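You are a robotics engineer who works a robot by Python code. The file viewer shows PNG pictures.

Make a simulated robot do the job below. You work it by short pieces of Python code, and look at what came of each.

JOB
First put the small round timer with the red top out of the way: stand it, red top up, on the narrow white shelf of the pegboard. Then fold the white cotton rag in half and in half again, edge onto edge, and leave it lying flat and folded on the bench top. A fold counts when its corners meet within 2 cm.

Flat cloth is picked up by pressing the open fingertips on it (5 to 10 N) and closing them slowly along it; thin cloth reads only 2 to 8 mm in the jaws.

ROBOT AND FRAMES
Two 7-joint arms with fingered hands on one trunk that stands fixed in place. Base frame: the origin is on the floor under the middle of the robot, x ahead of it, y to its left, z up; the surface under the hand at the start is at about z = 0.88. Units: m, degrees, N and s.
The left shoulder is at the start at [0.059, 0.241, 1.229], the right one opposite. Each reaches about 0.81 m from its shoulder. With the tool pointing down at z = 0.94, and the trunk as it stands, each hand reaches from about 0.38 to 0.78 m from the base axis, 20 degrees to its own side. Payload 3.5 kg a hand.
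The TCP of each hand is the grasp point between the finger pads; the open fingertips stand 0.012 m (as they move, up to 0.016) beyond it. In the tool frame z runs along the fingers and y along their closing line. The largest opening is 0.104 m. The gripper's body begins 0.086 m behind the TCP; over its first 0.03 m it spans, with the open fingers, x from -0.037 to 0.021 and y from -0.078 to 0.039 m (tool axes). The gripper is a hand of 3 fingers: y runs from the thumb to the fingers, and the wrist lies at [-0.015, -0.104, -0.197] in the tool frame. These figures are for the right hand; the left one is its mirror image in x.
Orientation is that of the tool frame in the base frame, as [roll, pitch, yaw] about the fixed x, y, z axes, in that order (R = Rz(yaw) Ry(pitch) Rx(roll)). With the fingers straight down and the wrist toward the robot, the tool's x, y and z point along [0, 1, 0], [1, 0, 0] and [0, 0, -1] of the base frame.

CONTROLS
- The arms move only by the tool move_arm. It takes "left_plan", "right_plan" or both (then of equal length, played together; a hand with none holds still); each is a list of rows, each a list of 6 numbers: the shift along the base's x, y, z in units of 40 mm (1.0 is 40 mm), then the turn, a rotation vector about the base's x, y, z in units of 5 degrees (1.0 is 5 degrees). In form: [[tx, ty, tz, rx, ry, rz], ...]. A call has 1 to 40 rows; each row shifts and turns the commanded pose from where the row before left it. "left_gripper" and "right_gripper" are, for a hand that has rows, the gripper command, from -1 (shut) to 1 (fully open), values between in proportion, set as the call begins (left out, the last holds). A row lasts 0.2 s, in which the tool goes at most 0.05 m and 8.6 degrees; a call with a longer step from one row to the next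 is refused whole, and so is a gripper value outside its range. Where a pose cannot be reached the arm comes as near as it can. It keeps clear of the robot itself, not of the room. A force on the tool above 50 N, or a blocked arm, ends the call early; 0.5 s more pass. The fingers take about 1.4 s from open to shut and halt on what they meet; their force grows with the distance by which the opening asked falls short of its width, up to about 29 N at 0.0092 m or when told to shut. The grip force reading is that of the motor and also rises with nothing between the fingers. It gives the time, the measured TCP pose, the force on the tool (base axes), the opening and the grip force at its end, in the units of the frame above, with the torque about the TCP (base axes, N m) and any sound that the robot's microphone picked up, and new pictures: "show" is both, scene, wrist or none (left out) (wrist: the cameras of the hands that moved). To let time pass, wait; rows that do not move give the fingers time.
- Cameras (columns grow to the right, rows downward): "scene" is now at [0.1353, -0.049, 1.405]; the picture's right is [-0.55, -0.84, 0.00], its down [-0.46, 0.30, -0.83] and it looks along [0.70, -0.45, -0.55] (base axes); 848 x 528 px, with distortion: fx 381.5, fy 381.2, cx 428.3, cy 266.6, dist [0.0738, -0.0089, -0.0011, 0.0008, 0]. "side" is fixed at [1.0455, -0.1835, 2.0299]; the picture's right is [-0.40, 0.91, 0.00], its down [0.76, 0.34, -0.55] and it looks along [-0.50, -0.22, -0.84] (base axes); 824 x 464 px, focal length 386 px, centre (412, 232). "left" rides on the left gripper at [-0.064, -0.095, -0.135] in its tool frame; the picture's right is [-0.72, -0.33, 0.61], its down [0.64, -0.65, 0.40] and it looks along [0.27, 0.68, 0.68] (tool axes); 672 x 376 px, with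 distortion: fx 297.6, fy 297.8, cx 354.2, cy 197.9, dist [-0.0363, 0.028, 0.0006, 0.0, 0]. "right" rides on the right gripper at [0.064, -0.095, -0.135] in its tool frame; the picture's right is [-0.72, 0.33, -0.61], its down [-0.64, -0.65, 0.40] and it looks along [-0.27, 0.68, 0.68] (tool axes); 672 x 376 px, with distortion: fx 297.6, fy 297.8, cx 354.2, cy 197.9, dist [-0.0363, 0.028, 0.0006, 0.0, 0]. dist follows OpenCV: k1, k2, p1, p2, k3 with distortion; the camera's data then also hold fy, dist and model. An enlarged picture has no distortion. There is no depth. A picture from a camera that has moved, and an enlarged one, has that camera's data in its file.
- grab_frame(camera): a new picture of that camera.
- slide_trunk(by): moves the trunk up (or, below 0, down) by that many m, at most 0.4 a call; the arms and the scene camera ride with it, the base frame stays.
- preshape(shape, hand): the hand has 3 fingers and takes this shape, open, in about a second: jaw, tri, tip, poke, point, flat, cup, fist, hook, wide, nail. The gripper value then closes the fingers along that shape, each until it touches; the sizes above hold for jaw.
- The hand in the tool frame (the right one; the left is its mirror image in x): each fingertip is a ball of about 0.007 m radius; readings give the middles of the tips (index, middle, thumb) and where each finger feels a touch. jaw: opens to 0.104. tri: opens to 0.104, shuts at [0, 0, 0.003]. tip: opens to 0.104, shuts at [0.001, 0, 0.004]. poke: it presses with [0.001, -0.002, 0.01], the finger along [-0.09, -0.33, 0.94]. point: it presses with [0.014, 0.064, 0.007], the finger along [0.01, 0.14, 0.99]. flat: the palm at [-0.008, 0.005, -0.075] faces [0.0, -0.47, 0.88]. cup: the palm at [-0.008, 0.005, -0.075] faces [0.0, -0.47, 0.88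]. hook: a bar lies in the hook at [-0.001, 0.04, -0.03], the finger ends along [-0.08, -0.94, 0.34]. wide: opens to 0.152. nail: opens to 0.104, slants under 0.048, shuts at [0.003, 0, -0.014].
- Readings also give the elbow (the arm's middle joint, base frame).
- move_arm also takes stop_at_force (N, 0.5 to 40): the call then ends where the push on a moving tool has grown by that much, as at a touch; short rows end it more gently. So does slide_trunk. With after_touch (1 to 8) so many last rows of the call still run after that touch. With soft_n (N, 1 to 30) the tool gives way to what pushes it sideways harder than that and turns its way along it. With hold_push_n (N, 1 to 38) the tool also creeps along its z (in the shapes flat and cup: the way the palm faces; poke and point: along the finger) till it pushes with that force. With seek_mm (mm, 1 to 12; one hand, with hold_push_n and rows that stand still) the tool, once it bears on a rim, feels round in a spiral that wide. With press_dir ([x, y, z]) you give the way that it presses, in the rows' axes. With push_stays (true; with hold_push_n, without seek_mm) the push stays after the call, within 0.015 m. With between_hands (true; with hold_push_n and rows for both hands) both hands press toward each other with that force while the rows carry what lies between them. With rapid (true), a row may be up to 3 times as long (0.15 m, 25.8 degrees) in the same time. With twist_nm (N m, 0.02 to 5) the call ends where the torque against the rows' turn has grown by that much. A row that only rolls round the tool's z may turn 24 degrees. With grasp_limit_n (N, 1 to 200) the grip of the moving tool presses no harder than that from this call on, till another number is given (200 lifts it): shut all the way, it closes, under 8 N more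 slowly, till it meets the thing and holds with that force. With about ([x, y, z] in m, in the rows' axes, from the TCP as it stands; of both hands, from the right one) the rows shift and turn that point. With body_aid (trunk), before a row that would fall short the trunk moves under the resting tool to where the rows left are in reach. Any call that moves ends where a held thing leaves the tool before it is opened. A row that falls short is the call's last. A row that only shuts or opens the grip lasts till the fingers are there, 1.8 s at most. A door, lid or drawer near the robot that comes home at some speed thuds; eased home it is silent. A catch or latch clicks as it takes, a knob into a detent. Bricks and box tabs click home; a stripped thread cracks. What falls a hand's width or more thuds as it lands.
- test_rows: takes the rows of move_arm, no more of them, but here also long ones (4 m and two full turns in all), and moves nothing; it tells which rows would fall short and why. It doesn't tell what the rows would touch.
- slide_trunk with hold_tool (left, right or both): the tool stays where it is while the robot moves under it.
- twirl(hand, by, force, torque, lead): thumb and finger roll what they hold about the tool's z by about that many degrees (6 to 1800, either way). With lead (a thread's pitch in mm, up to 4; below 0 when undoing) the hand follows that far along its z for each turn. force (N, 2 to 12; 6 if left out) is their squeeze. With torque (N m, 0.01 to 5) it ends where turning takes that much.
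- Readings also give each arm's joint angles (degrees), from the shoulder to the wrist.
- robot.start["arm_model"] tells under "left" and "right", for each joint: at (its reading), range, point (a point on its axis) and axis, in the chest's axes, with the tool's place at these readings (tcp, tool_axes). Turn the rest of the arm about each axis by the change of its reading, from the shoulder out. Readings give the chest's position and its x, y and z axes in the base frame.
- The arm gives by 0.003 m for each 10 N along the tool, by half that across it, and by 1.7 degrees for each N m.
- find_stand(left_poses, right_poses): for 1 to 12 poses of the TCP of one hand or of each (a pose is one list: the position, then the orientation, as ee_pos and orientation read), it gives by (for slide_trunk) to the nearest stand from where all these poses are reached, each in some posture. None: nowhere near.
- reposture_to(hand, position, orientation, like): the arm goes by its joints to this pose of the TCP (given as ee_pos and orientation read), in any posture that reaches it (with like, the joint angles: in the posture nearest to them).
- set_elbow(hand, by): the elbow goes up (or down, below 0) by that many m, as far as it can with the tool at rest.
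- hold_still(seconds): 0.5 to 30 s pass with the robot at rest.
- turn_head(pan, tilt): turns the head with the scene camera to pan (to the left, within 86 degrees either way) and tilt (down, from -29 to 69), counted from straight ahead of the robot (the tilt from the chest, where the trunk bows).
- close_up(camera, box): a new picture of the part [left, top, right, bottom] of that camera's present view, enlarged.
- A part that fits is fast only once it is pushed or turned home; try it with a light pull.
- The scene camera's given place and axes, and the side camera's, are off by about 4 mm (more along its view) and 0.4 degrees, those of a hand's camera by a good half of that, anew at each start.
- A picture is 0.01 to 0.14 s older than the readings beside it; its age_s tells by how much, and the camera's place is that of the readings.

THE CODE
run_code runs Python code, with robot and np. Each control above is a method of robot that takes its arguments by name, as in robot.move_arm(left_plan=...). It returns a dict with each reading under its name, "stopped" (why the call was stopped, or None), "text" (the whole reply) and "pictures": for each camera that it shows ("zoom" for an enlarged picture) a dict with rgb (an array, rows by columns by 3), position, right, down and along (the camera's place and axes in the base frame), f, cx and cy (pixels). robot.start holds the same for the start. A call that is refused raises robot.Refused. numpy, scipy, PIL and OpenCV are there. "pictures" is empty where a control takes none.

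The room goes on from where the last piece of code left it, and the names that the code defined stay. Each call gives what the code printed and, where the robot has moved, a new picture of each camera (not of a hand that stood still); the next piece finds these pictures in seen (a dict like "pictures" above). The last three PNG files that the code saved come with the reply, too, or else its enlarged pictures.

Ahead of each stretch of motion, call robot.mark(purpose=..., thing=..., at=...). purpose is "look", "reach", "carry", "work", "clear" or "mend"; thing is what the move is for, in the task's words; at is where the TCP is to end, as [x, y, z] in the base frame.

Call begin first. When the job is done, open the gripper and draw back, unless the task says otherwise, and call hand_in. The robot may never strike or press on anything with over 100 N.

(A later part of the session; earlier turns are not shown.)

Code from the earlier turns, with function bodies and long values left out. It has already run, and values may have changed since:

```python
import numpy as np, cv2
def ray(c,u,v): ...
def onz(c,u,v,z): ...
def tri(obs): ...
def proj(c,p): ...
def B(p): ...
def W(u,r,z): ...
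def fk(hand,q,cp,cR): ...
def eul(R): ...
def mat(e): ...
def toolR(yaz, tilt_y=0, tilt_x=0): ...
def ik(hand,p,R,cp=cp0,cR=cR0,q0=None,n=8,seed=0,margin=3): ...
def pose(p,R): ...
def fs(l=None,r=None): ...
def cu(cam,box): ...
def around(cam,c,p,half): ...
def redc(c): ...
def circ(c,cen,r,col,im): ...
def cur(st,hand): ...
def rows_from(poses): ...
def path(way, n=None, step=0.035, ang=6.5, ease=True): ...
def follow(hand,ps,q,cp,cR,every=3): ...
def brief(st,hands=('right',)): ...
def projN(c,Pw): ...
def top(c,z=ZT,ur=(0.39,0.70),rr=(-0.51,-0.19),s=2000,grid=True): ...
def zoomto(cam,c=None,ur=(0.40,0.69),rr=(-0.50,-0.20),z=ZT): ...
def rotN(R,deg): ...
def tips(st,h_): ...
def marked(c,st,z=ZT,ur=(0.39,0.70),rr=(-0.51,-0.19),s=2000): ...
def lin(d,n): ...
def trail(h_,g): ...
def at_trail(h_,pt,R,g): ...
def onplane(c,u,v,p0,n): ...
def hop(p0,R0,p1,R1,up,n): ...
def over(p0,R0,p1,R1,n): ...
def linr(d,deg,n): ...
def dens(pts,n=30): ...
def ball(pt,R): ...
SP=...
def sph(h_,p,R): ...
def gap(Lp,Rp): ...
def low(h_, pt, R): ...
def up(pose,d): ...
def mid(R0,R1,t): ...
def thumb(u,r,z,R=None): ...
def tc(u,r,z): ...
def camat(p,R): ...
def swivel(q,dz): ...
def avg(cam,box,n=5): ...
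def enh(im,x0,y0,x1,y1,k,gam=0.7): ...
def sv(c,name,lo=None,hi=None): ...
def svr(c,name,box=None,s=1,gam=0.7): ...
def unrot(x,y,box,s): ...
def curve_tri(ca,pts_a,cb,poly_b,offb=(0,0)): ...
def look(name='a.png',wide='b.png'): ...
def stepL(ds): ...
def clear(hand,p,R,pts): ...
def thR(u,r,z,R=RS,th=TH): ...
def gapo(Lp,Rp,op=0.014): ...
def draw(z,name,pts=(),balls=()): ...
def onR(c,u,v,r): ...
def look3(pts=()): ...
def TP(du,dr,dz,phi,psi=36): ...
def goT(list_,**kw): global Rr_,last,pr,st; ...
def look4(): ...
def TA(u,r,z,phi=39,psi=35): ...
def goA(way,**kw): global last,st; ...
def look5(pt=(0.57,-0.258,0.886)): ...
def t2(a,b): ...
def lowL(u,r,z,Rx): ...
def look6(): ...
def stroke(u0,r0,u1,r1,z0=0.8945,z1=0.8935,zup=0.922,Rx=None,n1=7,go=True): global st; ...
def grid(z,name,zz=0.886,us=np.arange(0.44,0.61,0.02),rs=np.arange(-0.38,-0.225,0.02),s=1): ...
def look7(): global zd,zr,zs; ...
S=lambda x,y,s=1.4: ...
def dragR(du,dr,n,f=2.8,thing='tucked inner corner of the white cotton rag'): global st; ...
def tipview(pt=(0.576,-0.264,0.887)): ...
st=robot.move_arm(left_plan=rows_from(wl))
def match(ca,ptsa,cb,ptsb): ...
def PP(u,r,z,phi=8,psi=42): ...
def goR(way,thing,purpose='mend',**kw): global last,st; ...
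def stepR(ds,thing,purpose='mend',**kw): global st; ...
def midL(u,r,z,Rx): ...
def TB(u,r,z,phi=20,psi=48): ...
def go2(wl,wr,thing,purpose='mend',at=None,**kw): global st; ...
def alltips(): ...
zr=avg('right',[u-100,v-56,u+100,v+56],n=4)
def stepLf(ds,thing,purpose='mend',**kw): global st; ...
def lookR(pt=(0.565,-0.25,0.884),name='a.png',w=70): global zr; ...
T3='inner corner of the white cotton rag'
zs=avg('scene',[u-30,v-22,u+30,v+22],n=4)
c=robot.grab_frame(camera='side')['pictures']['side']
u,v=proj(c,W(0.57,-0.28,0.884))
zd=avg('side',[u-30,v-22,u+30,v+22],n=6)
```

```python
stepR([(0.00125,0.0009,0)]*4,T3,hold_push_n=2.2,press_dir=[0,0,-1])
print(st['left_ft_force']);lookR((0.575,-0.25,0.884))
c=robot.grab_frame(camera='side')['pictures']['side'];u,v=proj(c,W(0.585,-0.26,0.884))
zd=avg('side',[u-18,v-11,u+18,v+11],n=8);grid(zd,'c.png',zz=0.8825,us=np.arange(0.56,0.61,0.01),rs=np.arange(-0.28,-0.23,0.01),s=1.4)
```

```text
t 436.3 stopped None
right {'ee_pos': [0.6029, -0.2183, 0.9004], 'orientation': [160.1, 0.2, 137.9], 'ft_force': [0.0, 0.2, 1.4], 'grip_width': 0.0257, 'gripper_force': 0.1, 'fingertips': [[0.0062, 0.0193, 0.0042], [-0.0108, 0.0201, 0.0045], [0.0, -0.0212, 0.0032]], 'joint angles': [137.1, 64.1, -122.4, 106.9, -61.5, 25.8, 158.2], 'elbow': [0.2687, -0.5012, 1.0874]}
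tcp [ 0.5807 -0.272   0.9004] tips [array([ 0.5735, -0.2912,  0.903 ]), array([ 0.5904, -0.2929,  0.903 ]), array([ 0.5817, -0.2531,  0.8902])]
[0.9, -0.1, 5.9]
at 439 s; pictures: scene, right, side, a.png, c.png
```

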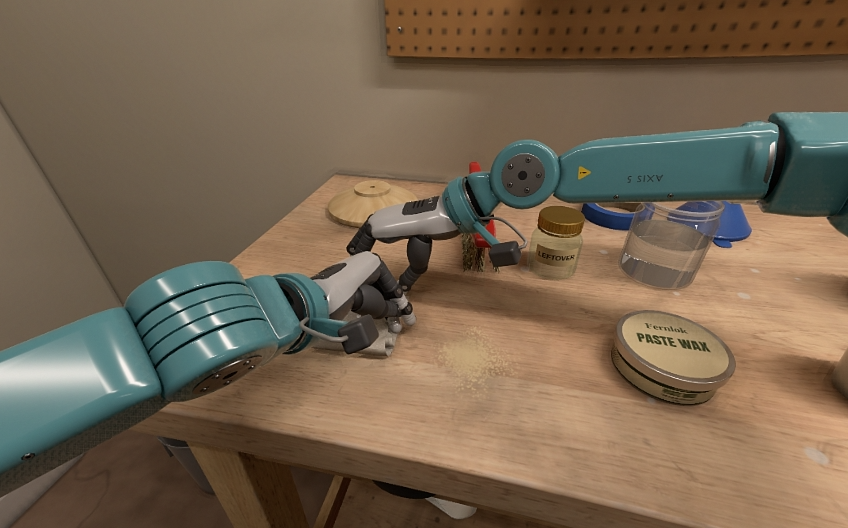

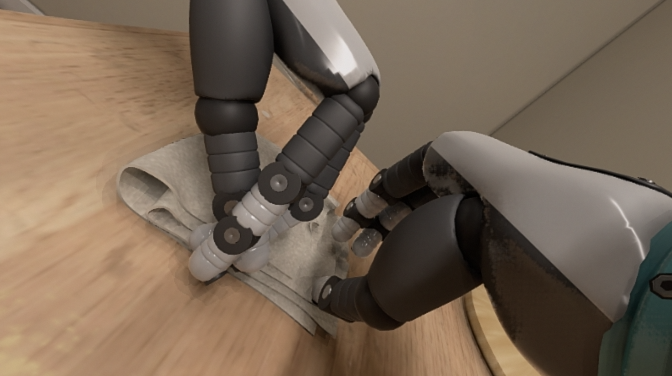

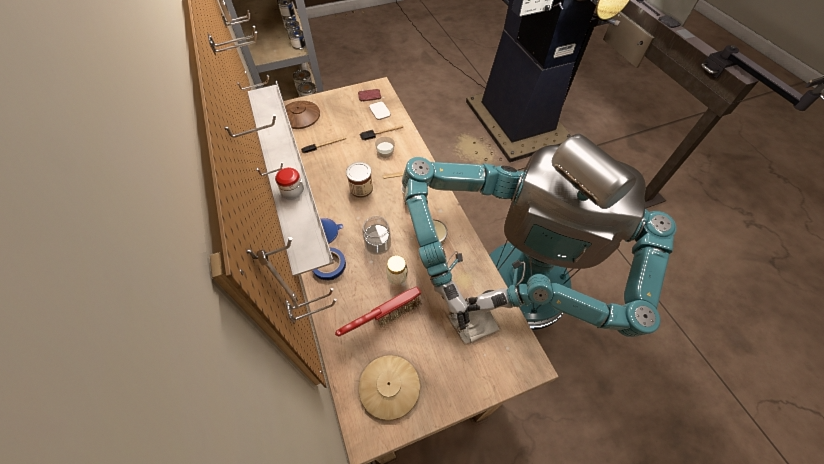

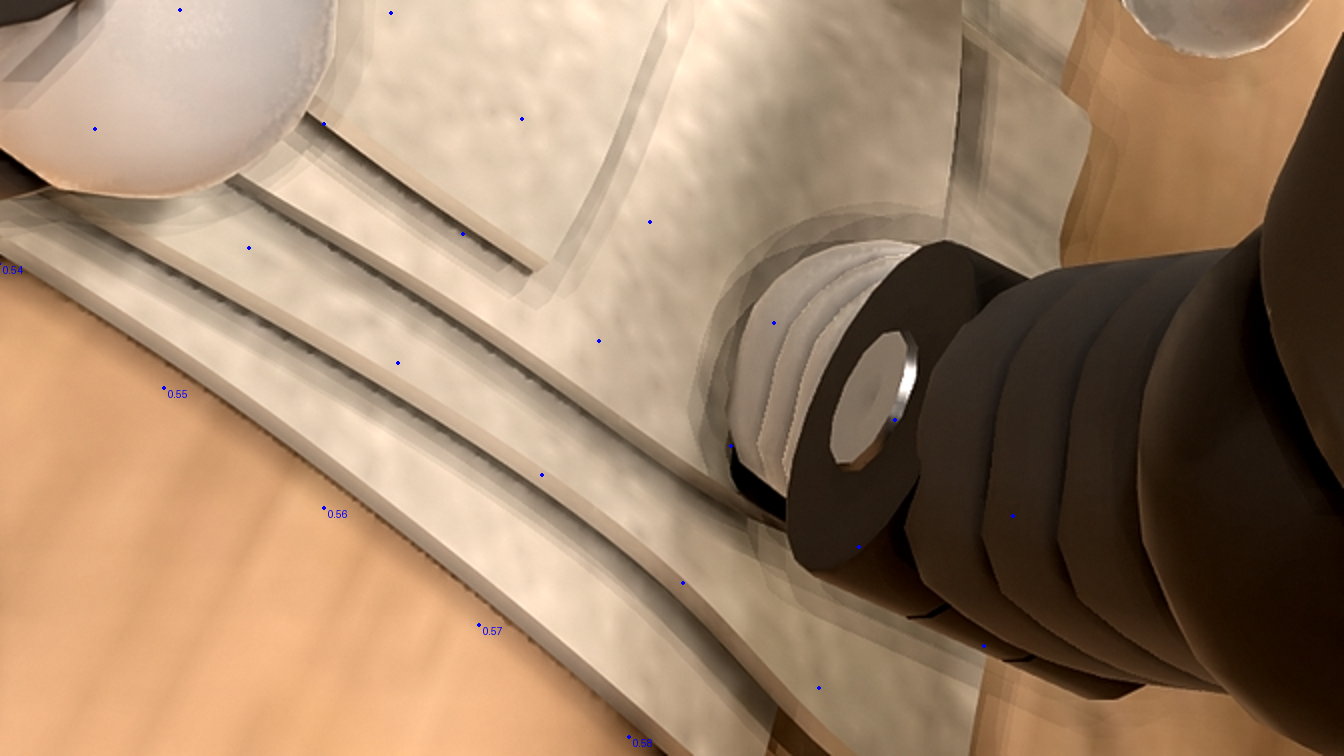

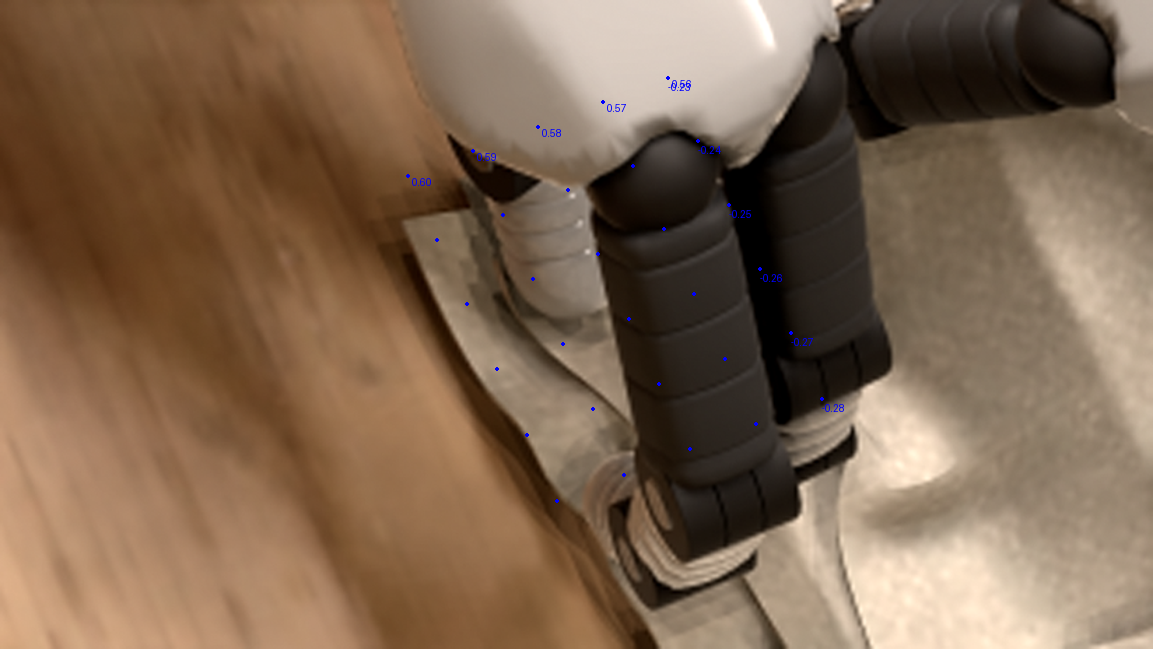

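```python
T4='top corner of the white cotton rag'
robot.mark(purpose='mend',thing=T4,at=[float(x) for x in cur(st,'right')[0]+W(-0.022,-0.002,0.011)])
L=[(0,0,0.005),(0,0,0.003),(-0.004,-0.0005,0.001),(-0.005,-0.001,0),(-0.003,-0.0005,0),(0,0,0)]
R_=[(0,0,0.005),(0,0,0.005),(-0.004,-0.0005,0.002),(-0.008,-0.0005,0),(-0.007,-0.0005,0),(-0.003,0,-0.001)]
st=robot.move_arm(left_plan=stepL(L),right_plan=stepL(R_));brief(st,('left','right'));alltips();print(gapo(cur(st,'left'),cur(st,'right')))
lookR((0.575,-0.25,0.884))
c=robot.grab_frame(camera='scene')['pictures']['scene'];u,v=proj(c,W(0.54,-0.243,0.884))
zs=avg('scene',[u-45,v-42,u+45,v+42],n=4);grid(zs,'b.png',zz=0.8825,us=np.arange(0.48,0.61,0.01),rs=[-0.25,-0.24,-0.23],s=1.6)
c=robot.grab_frame(camera='side')['pictures']['side'];u,v=proj(c,W(0.585,-0.26,0.884))
zd=avg('side',[u-18,v-11,u+18,v+11],n=8);grid(zd,'c.png',zz=0.8825,us=np.arange(0.56,0.61,0.01),rs=np.arange(-0.28,-0.23,0.01),s=1.4)
```

```text
t 440.5 stopped None
left {'ee_pos': [0.5225, -0.202, 0.904], 'orientation': [159.9, 27.9, 46.0], 'ft_force': [0.1, 0.1, -1.2], 'grip_width': 0.0, 'gripper_force': 7.6, 'fingertips': [[-0.0073, 0.002, 0.0041], [0.0105, -0.0063, -0.0011], [0.0022, 0.0133, -0.0048]], 'joint angles': [99.2, 6.8, -80.5, 97.5, 47.7, -47.1, 72.4], 'elbow': [0.4258, 0.2493, 0.987]}
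right {'ee_pos': [0.5898, -0.2027, 0.9117], 'orientation': [160.1, 0.2, 137.9], 'ft_force': [-0.7, -0.1, 0.1], 'grip_width': 0.0241, 'gripper_force': 0.0, 'fingertips': [[0.0062, 0.0193, 0.0042], [-0.0108, 0.0201, 0.0045], [-0.0005, -0.0205, 0.0034]], 'joint angles': [141.5, 63.7, -125.2, 111.4, -67.0, 24.6, 166.5], 'elbow': [0.2664, -0.5017, 1.1013]}
left [array([ 0.5157, -0.2188,  0.9046]), array([ 0.5059, -0.2353,  0.8981]), array([ 0.523, -0.233,  0.911])]
right [array([ 0.5532, -0.293 ,  0.9143]), array([ 0.5701, -0.2947,  0.9143]), array([ 0.5618, -0.2557,  0.9015])]
0.008
at 444 s; pictures: scene, right, left, side, a.png, b.png, c.png
```

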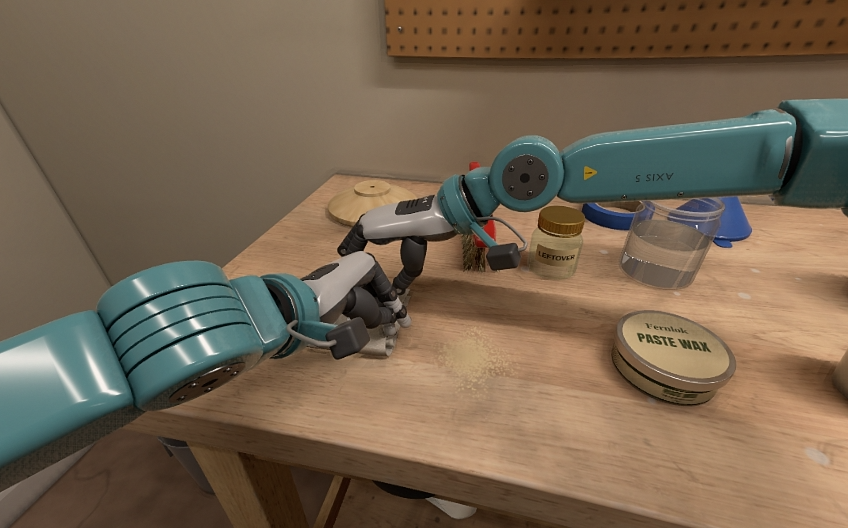

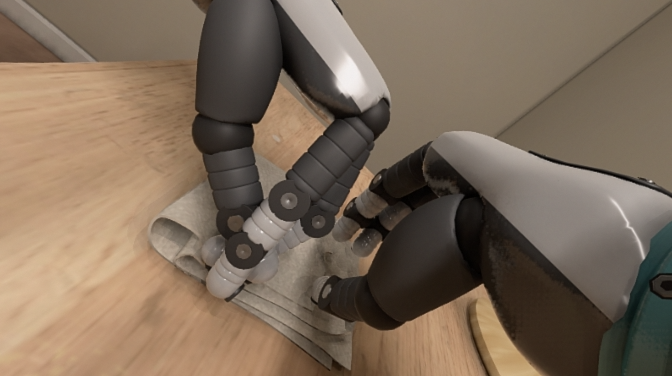

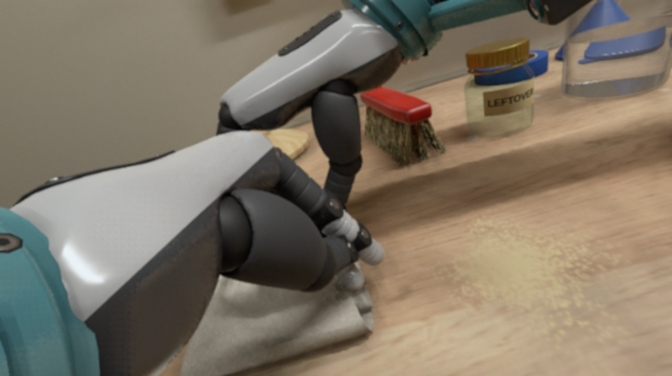

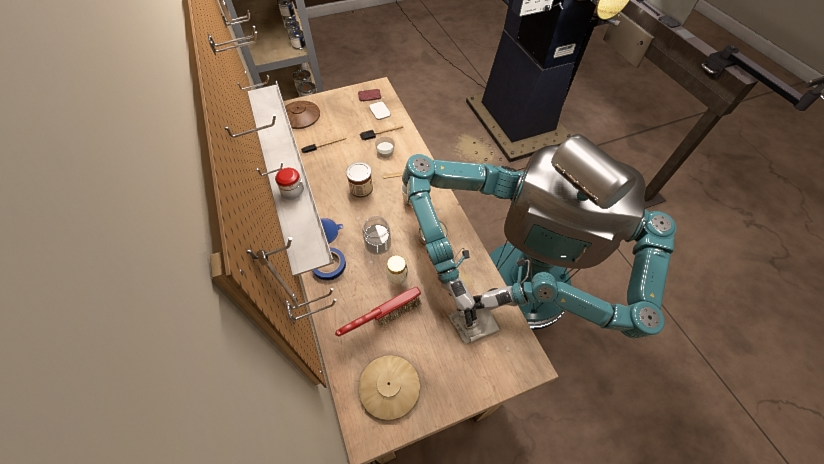

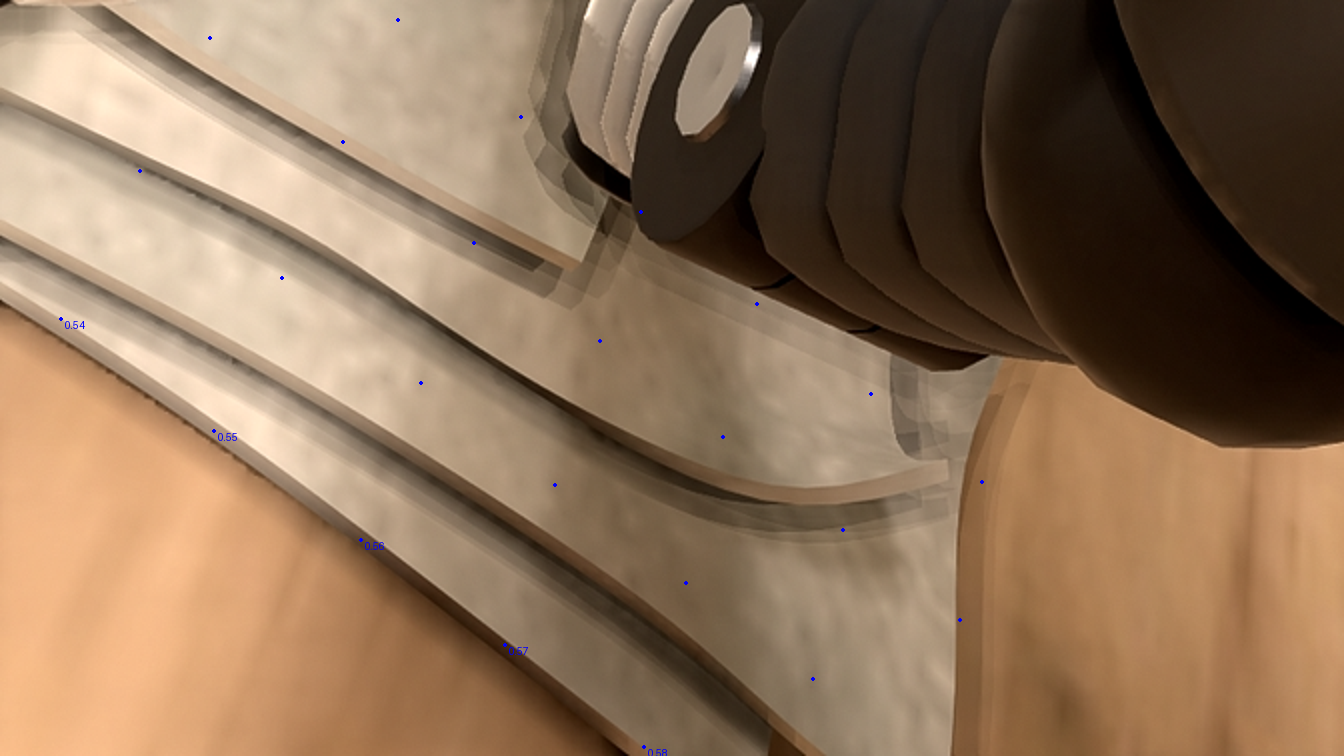

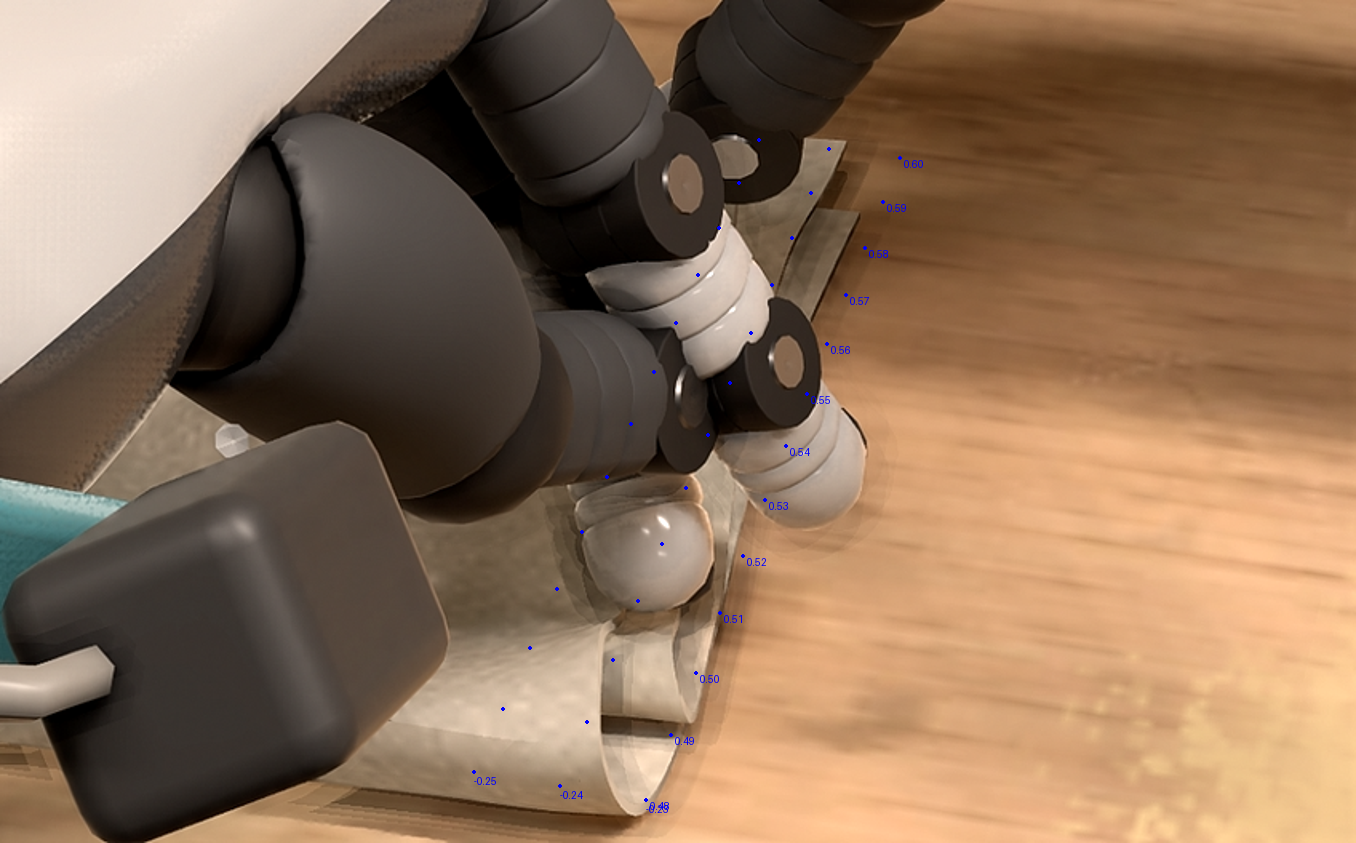

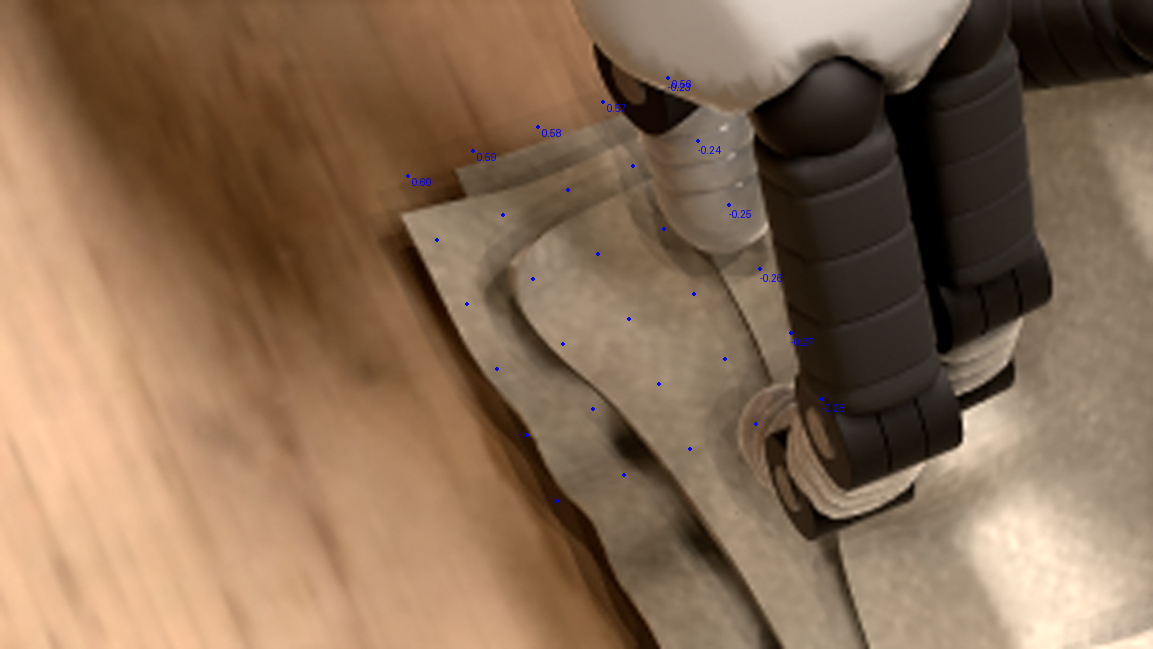

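```python
print('ball',B(onz(zs,648/1.6,550/1.6,0.897)))
print('l3',[B(onz(zs,a/1.6,b/1.6,z)) for a,b,z in [(680,615,0.8845),(675,660,0.887)]],'l4',[B(onz(zs,a/1.6,b/1.6,z)) for a,b,z in [(618,622,0.888),(603,640,0.893),(601,700,0.899)]],'l2',B(onz(zs,712/1.6,630/1.6,0.882)))
print('c3',tri([(zr,947/2,470/2),(zd,510/1.4,268/1.4)]),B(onz(zr,947/2,470/2,0.890)),B(onz(zd,510/1.4,268/1.4,0.890)))
print('c4',B(onz(zr,582/2,262/2,0.8875)))
for nm,a,b,z in [('c1',859,213,0.8805),('c2',846,142,0.882)]: print(nm,B(onz(zs,a/1.6,b/1.6,z)))
for nm,a,b,z in [('c1',455,170,0.8805),('c2',402,214,0.882)]: print(nm,B(onz(zd,a/1.4,b/1.4,z)))
```

```text
ball [ 0.5038 -0.2361  0.897 ]
l3 [array([ 0.5068, -0.2338,  0.8845]), array([ 0.4972, -0.2315,  0.887 ])] l4 [array([ 0.5008, -0.2393,  0.888 ]), array([ 0.4928, -0.2383,  0.893 ]), array([ 0.4781, -0.2335,  0.899 ])] l2 [ 0.5076 -0.2303  0.882 ]
c3 (array([ 0.5964, -0.2419,  0.8898]), [0.0016, 0.0016]) [ 0.5913 -0.2515  0.89  ] [ 0.5941 -0.2497  0.89  ]
c4 [ 0.5646 -0.2491  0.8875]
c1 [ 0.5895 -0.2332  0.8805]
c2 [ 0.6026 -0.2383  0.882 ]
c1 [ 0.593  -0.2309  0.8805]
c2 [ 0.6029 -0.2346  0.882 ]
at 444 s; pictures: none, as the robot has not moved
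```

```python
def gapd(Lp,Rp,op=0.015):
    a_=sph('left',*Lp);s=SP[:,:3].copy();s[:12,1]+=op*np.tile([1,0.9,0.75,0.6,0.3,0],2);s[12:16,1]-=op*np.array([1.2,0.8,0.5,0.2]);b_=Rp[0]+s@Rp[1].T
    d=np.linalg.norm(a_[:,None]-b_[None],axis=2)-SP[:,3][:,None]-SP[:,3][None];i=np.unravel_index(d.argmin(),d.shape);return round(float(d.min()),4),tuple(int(x) for x in i)
pl,Rl=cur(st,'left');pr,Rr_=cur(st,'right')
MB=np.array([0.0104,-0.006,0.0])
ball=pl+Rl@MB;print(B(ball))
for tx in (-20,-25):
    Rx=toolR(-44,-28,tx);Lp=(ball+W(0,0.0027,-0.006)-Rx@MB,Rx)
    print(tx,gapd(Lp,(pr+W(-0.003,0.001,-0.008),Rr_)),[B(x) for x in sph('left',*Lp)[13:16]])
```

```text
[ 0.5065 -0.2348  0.8973]
-20 (0.0039, (5, 16)) [array([ 0.4894, -0.2256,  0.9019]), array([ 0.4692, -0.2333,  0.9171]), array([ 0.4539, -0.243 ,  0.9357])]
-25 (0.0096, (5, 16)) [array([ 0.4889, -0.2249,  0.9006]), array([ 0.4673, -0.2317,  0.9141]), array([ 0.4502, -0.2407,  0.9315])]
at 444 s; pictures: none, as the robot has not moved
```

```python
Rx=toolR(-44,-28,-25)
wl=path([(pl,Rl),(ball+W(0,0.0027,-0.001)-Rx@MB,Rx),(ball+W(0,0.0027,-0.0055)-Rx@MB,Rx)],n=4)
robot.mark(purpose='mend',thing='lower layers of the white cotton rag (hold them)',at=[float(x) for x in wl[-1][0]])
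st=robot.move_arm(left_plan=rows_from(wl));brief(st,('left',))
stepLf([(0,0,0)]*5,'lower layers of the white cotton rag (hold them)',hold_push_n=4.5,press_dir=[0,0,-1],push_stays=True)
c=robot.grab_frame(camera='scene')['pictures']['scene'];u,v=proj(c,W(0.505,-0.24,0.884))
zs=avg('scene',[u-30,v-22,u+30,v+22],n=4);grid(zs,'b.png',zz=0.8825,us=np.arange(0.48,0.61,0.01),rs=[-0.25,-0.24,-0.23],s=1.4)
lookR((0.56,-0.25,0.884))
```

```text
t 446.0 stopped None
left {'ee_pos': [0.5202, -0.2037, 0.8985], 'orientation': [155.1, 28.1, 46.1], 'ft_force': [1.0, 0.1, 1.4], 'grip_width': 0.0, 'gripper_force': 8.3, 'fingertips': [[-0.0074, 0.0, 0.0027], [0.0099, -0.0057, 0.0012], [0.0017, 0.0127, -0.0027]], 'joint angles': [95.0, 7.3, -79.9, 100.9, 36.4, -47.9, 78.1], 'elbow': [0.4248, 0.2507, 0.9669]}
t 447.5 stopped None
left {'ee_pos': [0.5202, -0.2034, 0.8983], 'orientation': [155.0, 28.0, 45.9], 'ft_force': [-0.8, 0.0, 5.6], 'mean force': [-0.28, -0.03, 3.35], 'grip_width': 0.0, 'gripper_force': 8.4, 'fingertips': [[-0.0074, 0.0, 0.0027], [0.0099, -0.0057, 0.0012], [0.0017, 0.0127, -0.0027]], 'joint angles': [94.9, 7.3, -79.9, 101.0, 36.4, -47.9, 78.0], 'elbow': [0.4215, 0.2501, 0.9645]}
left [array([ 0.5129, -0.2163,  0.8996]), array([ 0.5069, -0.231 ,  0.8906]), array([ 0.5219, -0.2293,  0.9044])]
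right [array([ 0.5531, -0.2929,  0.9143]), array([ 0.5701, -0.2946,  0.9143]), array([ 0.5618, -0.2556,  0.9015])]
at 450 s; pictures: scene, left, side, b.png, a.png
```

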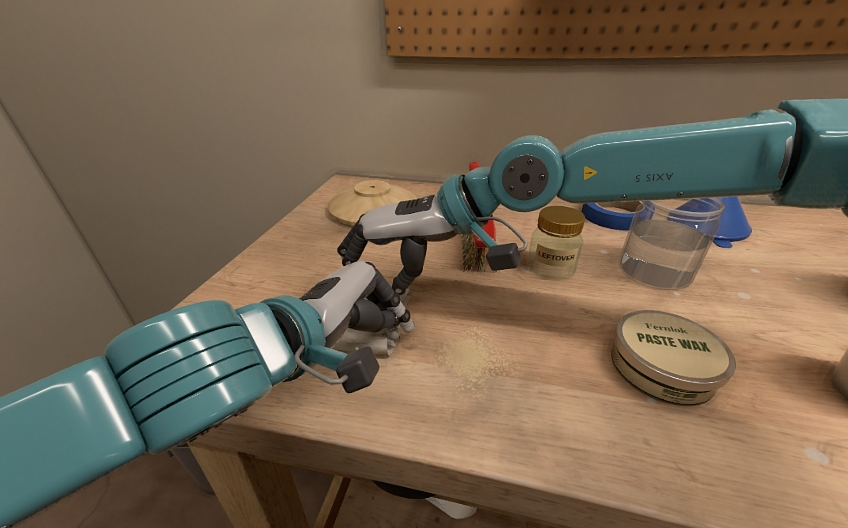

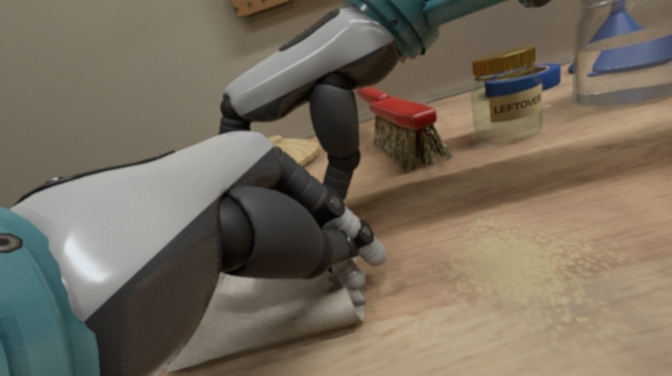

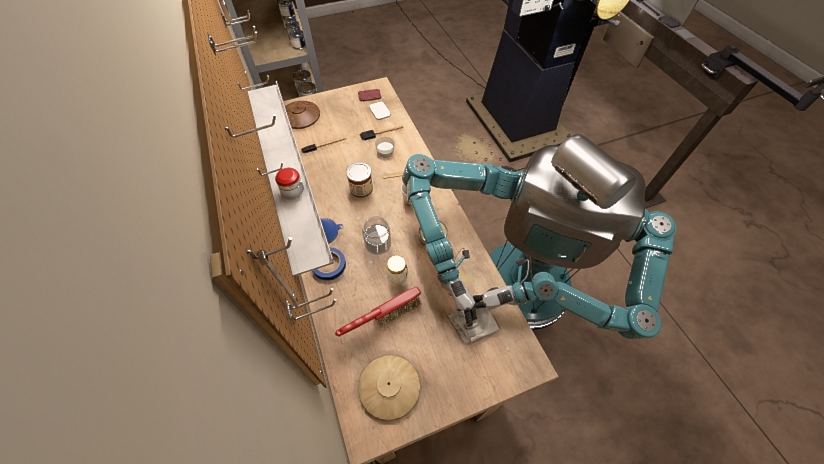

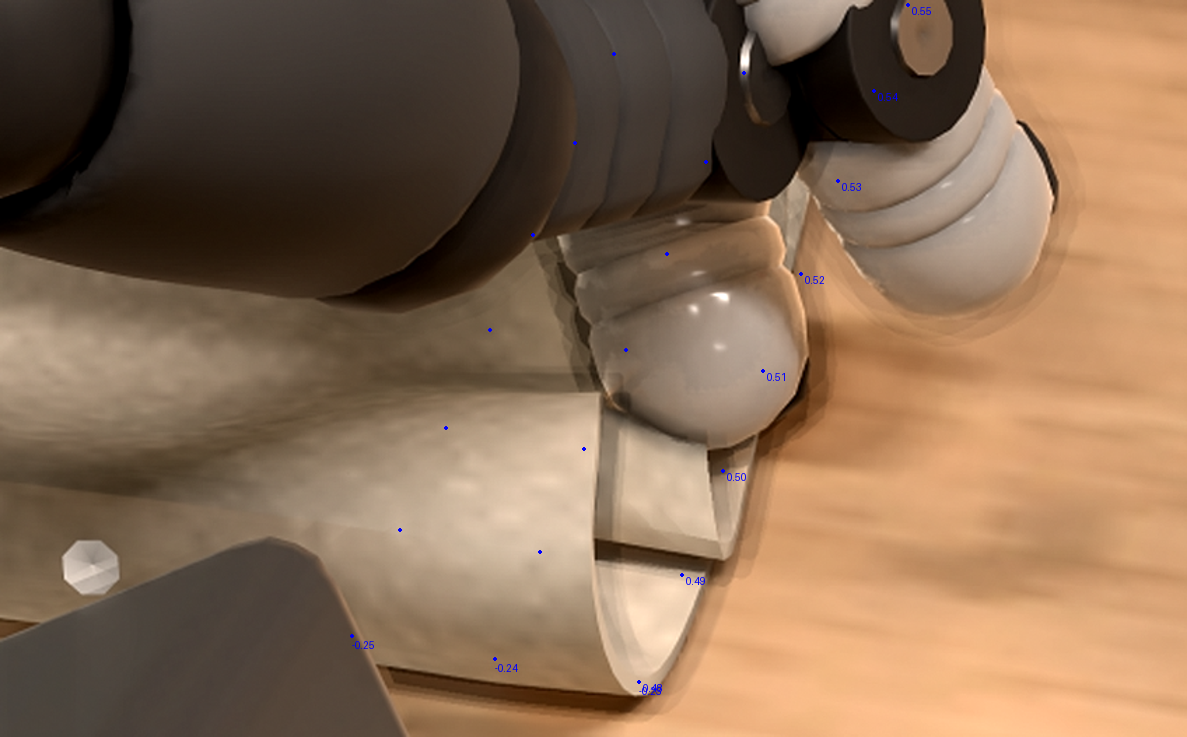

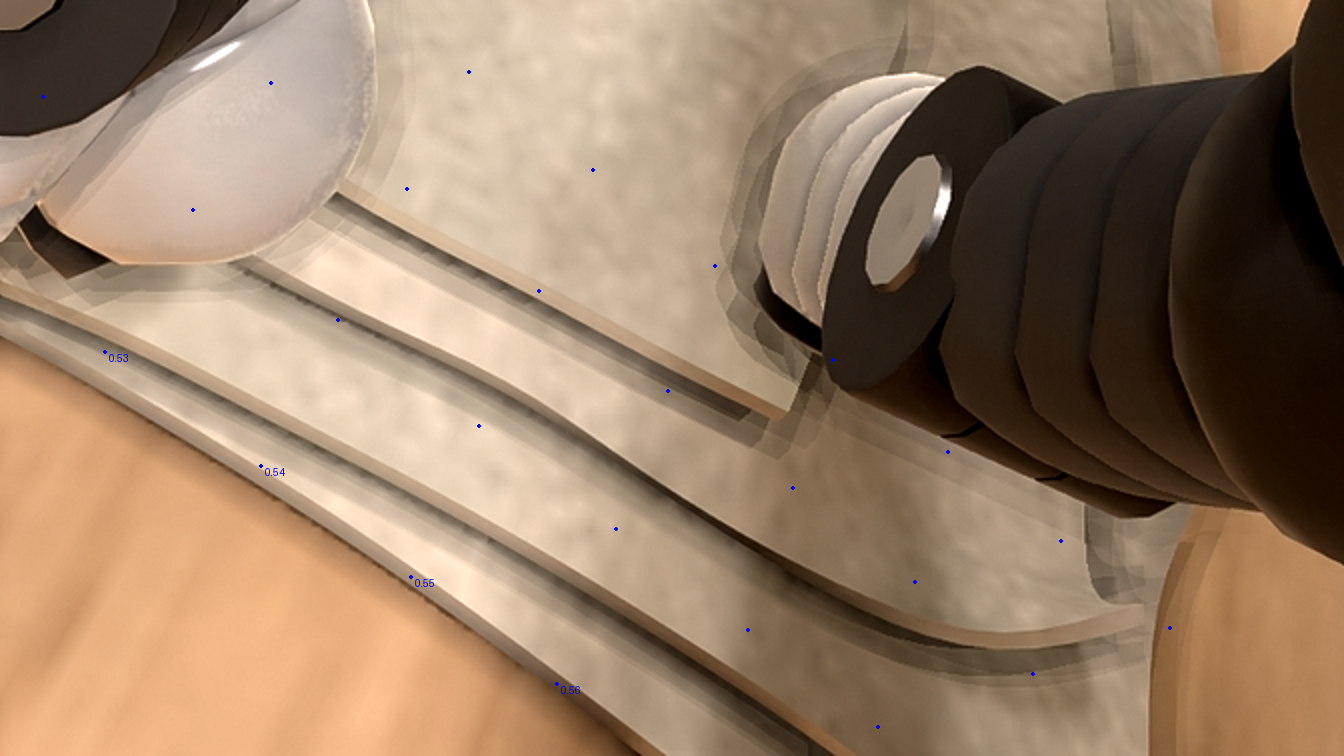

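```python
stepR([(-0.002,0.001,-0.004),(-0.001,0.0005,-0.0035)],T4)
stepR([(0,0,0)]*2+[(0.002,-0.0003,0)]*6,T4,hold_push_n=1.8,press_dir=[0,0,-1])
print(st['left_ft_force']);lookR((0.575,-0.25,0.884))
c=robot.grab_frame(camera='scene')['pictures']['scene'];u,v=proj(c,W(0.505,-0.24,0.884))
zs=avg('scene',[u-30,v-22,u+30,v+22],n=4);grid(zs,'b.png',zz=0.8825,us=np.arange(0.48,0.61,0.01),rs=[-0.25,-0.24,-0.23],s=1.4)
c=robot.grab_frame(camera='side')['pictures']['side'];u,v=proj(c,W(0.57,-0.28,0.884))
zd=avg('side',[u-30,v-22,u+30,v+22],n=6);grid(zd,'c.png',zz=0.8825,us=np.arange(0.54,0.61,0.02),rs=np.arange(-0.34,-0.23,0.02),s=1.4)
```

```text
t 450.5 stopped None
right {'ee_pos': [0.586, -0.2009, 0.9047], 'orientation': [160.1, 0.2, 137.9], 'ft_force': [-0.4, -0.4, 0.0], 'grip_width': 0.0241, 'gripper_force': 0.0, 'fingertips': [[0.0062, 0.0193, 0.0042], [-0.0108, 0.0201, 0.0045], [-0.0005, -0.0205, 0.0034]], 'joint angles': [141.4, 63.8, -126.1, 112.5, -68.7, 23.4, 167.9], 'elbow': [0.2662, -0.5021, 1.0994]}
tcp [ 0.5564 -0.2723  0.9047] tips [array([ 0.5492, -0.2915,  0.9073]), array([ 0.5662, -0.2933,  0.9073]), array([ 0.5579, -0.2542,  0.8945])]
t 452.5 stopped None
right {'ee_pos': [0.5956, -0.2097, 0.9016], 'orientation': [160.1, 0.2, 137.9], 'ft_force': [-0.8, 0.4, 0.9], 'grip_width': 0.0251, 'gripper_force': 0.0, 'fingertips': [[0.0062, 0.0193, 0.0042], [-0.0108, 0.0201, 0.0045], [-0.0005, -0.0205, 0.0034]], 'joint angles': [138.7, 63.8, -124.0, 109.6, -65.2, 24.4, 163.0], 'elbow': [0.2722, -0.5022, 1.0949]}
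tcp [ 0.5694 -0.2729  0.9016] tips [array([ 0.5622, -0.2921,  0.9042]), array([ 0.5792, -0.2938,  0.9042]), array([ 0.5709, -0.2548,  0.8914])]
[-0.3, 0.1, 4.8]
at 456 s; pictures: scene, right, side, a.png, b.png, c.png
```

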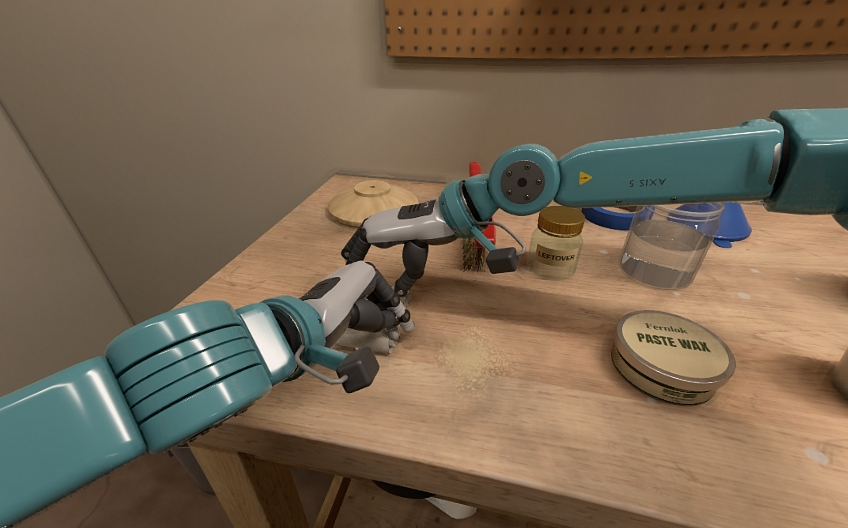

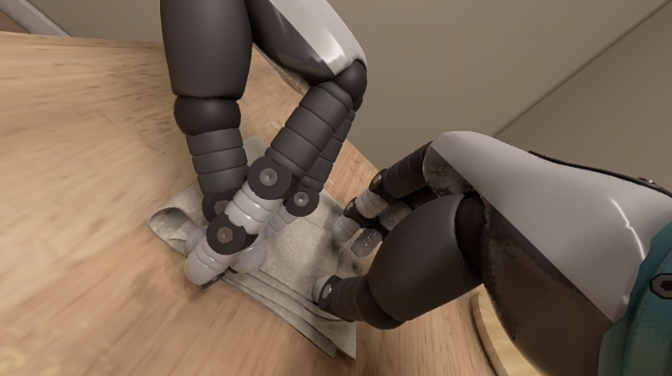

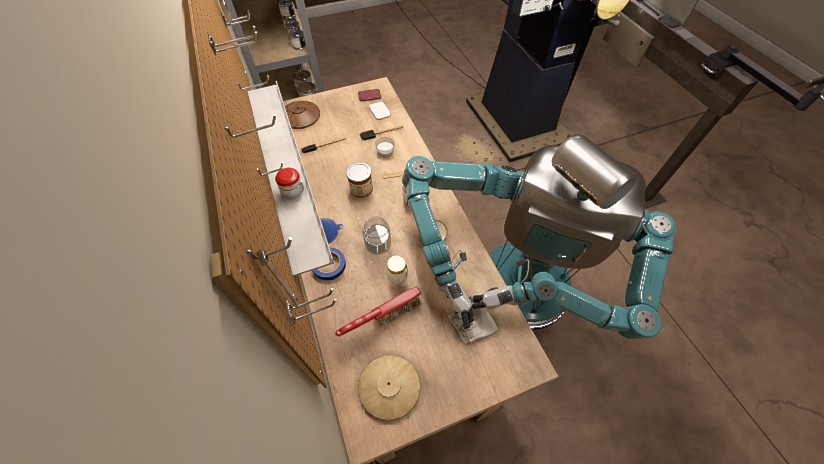

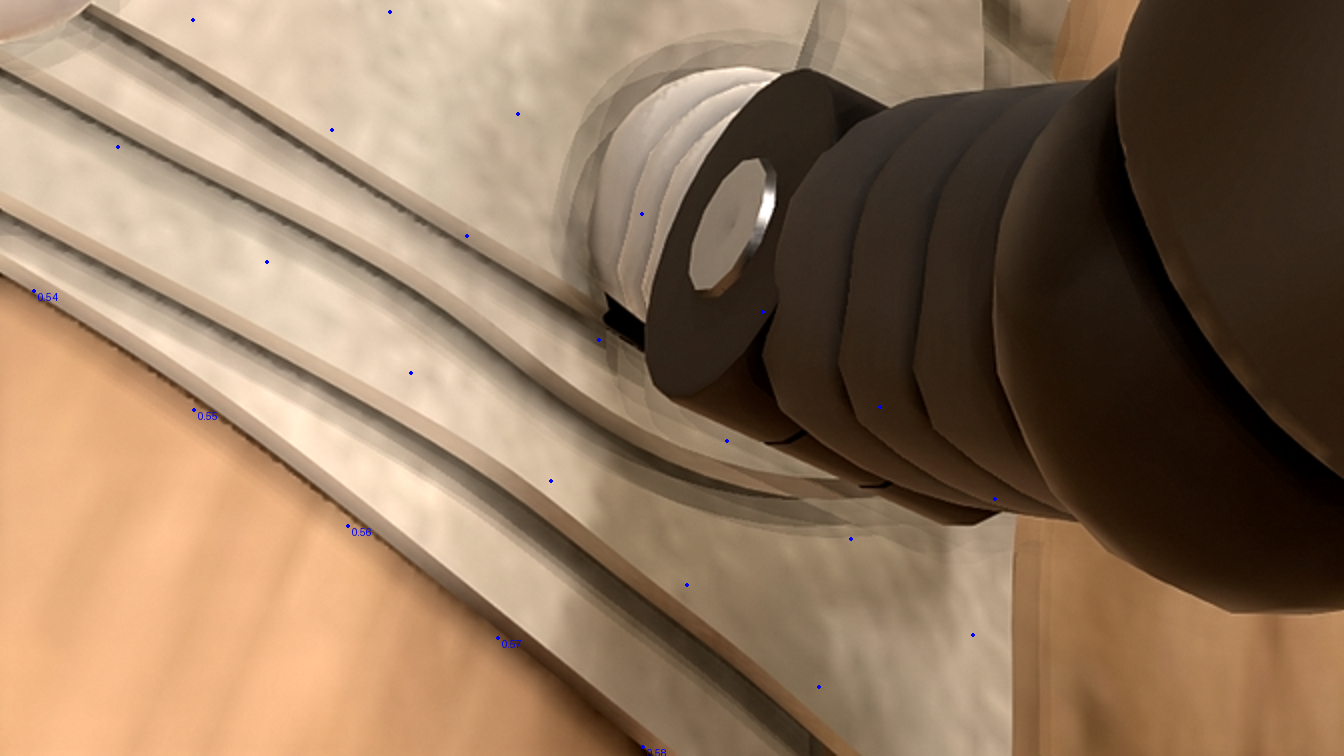

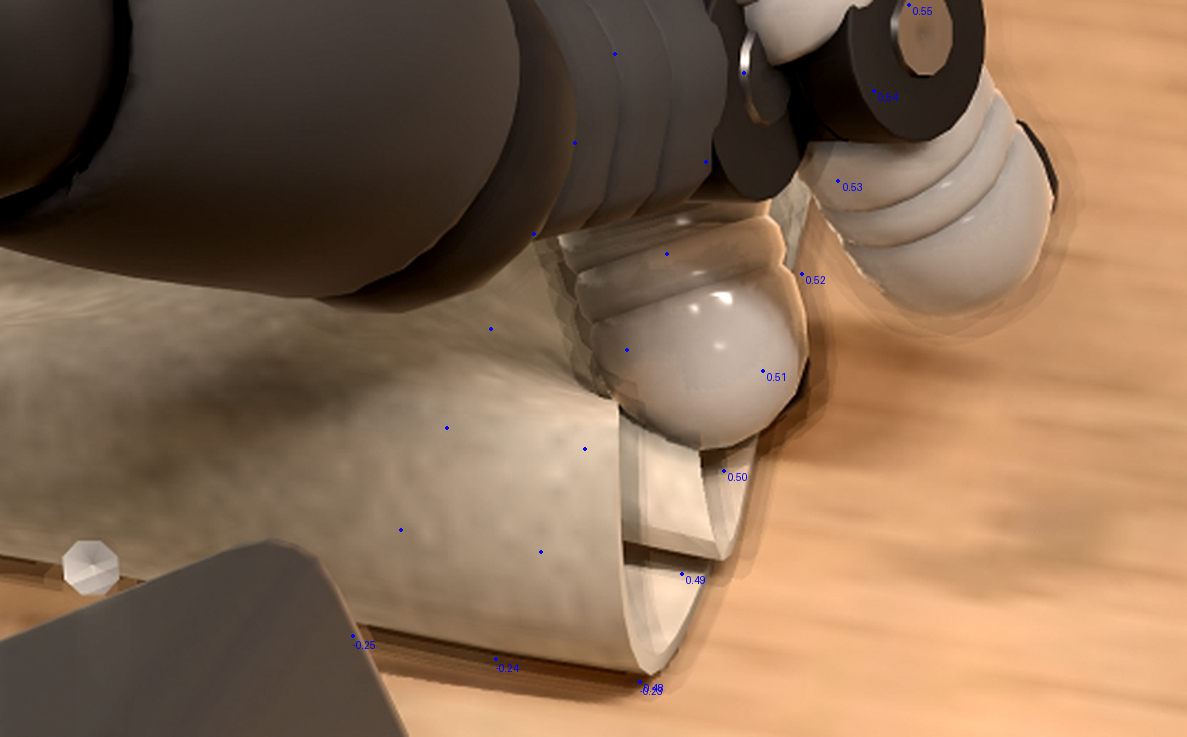

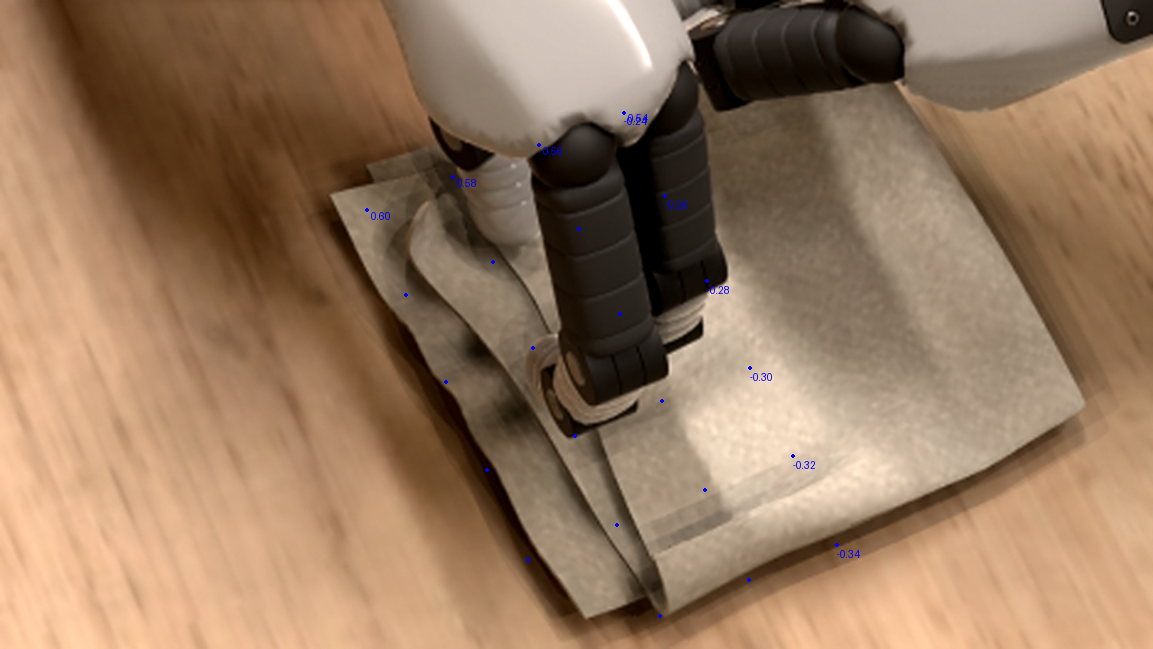

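```python
stepR([(0.0021,-0.0006,0)]*8,T4,hold_push_n=1.8,press_dir=[0,0,-1])
print(st['left_ft_force']);lookR((0.585,-0.25,0.884))
c=robot.grab_frame(camera='scene')['pictures']['scene'];u,v=proj(c,W(0.505,-0.24,0.884))
zs=avg('scene',[u-30,v-22,u+30,v+22],n=4);grid(zs,'b.png',zz=0.8825,us=np.arange(0.48,0.61,0.01),rs=[-0.25,-0.24,-0.23],s=1.4)
c=robot.grab_frame(camera='side')['pictures']['side'];u,v=proj(c,W(0.57,-0.28,0.884))
zd=avg('side',[u-30,v-22,u+30,v+22],n=6);grid(zd,'c.png',zz=0.8825,us=np.arange(0.54,0.61,0.02),rs=np.arange(-0.34,-0.23,0.02),s=1.4)
```

```text
t 458.4 stopped None
right {'ee_pos': [0.6113, -0.2171, 0.9006], 'orientation': [160.1, 0.2, 137.9], 'ft_force': [-1.2, 0.7, 2.1], 'grip_width': 0.0233, 'gripper_force': 0.0, 'fingertips': [[0.0062, 0.0193, 0.0042], [-0.0108, 0.0201, 0.0045], [-0.0005, -0.0205, 0.0034]], 'joint angles': [135.5, 63.0, -120.8, 105.2, -60.8, 26.1, 157.4], 'elbow': [0.2764, -0.4937, 1.0883]}
tcp [ 0.5858 -0.2787  0.9006] tips [array([ 0.5786, -0.298 ,  0.9032]), array([ 0.5955, -0.2997,  0.9032]), array([ 0.5872, -0.2607,  0.8904])]
[0.3, -0.9, 4.2]
at 462 s; pictures: scene, right, side, a.png, b.png, c.png
```

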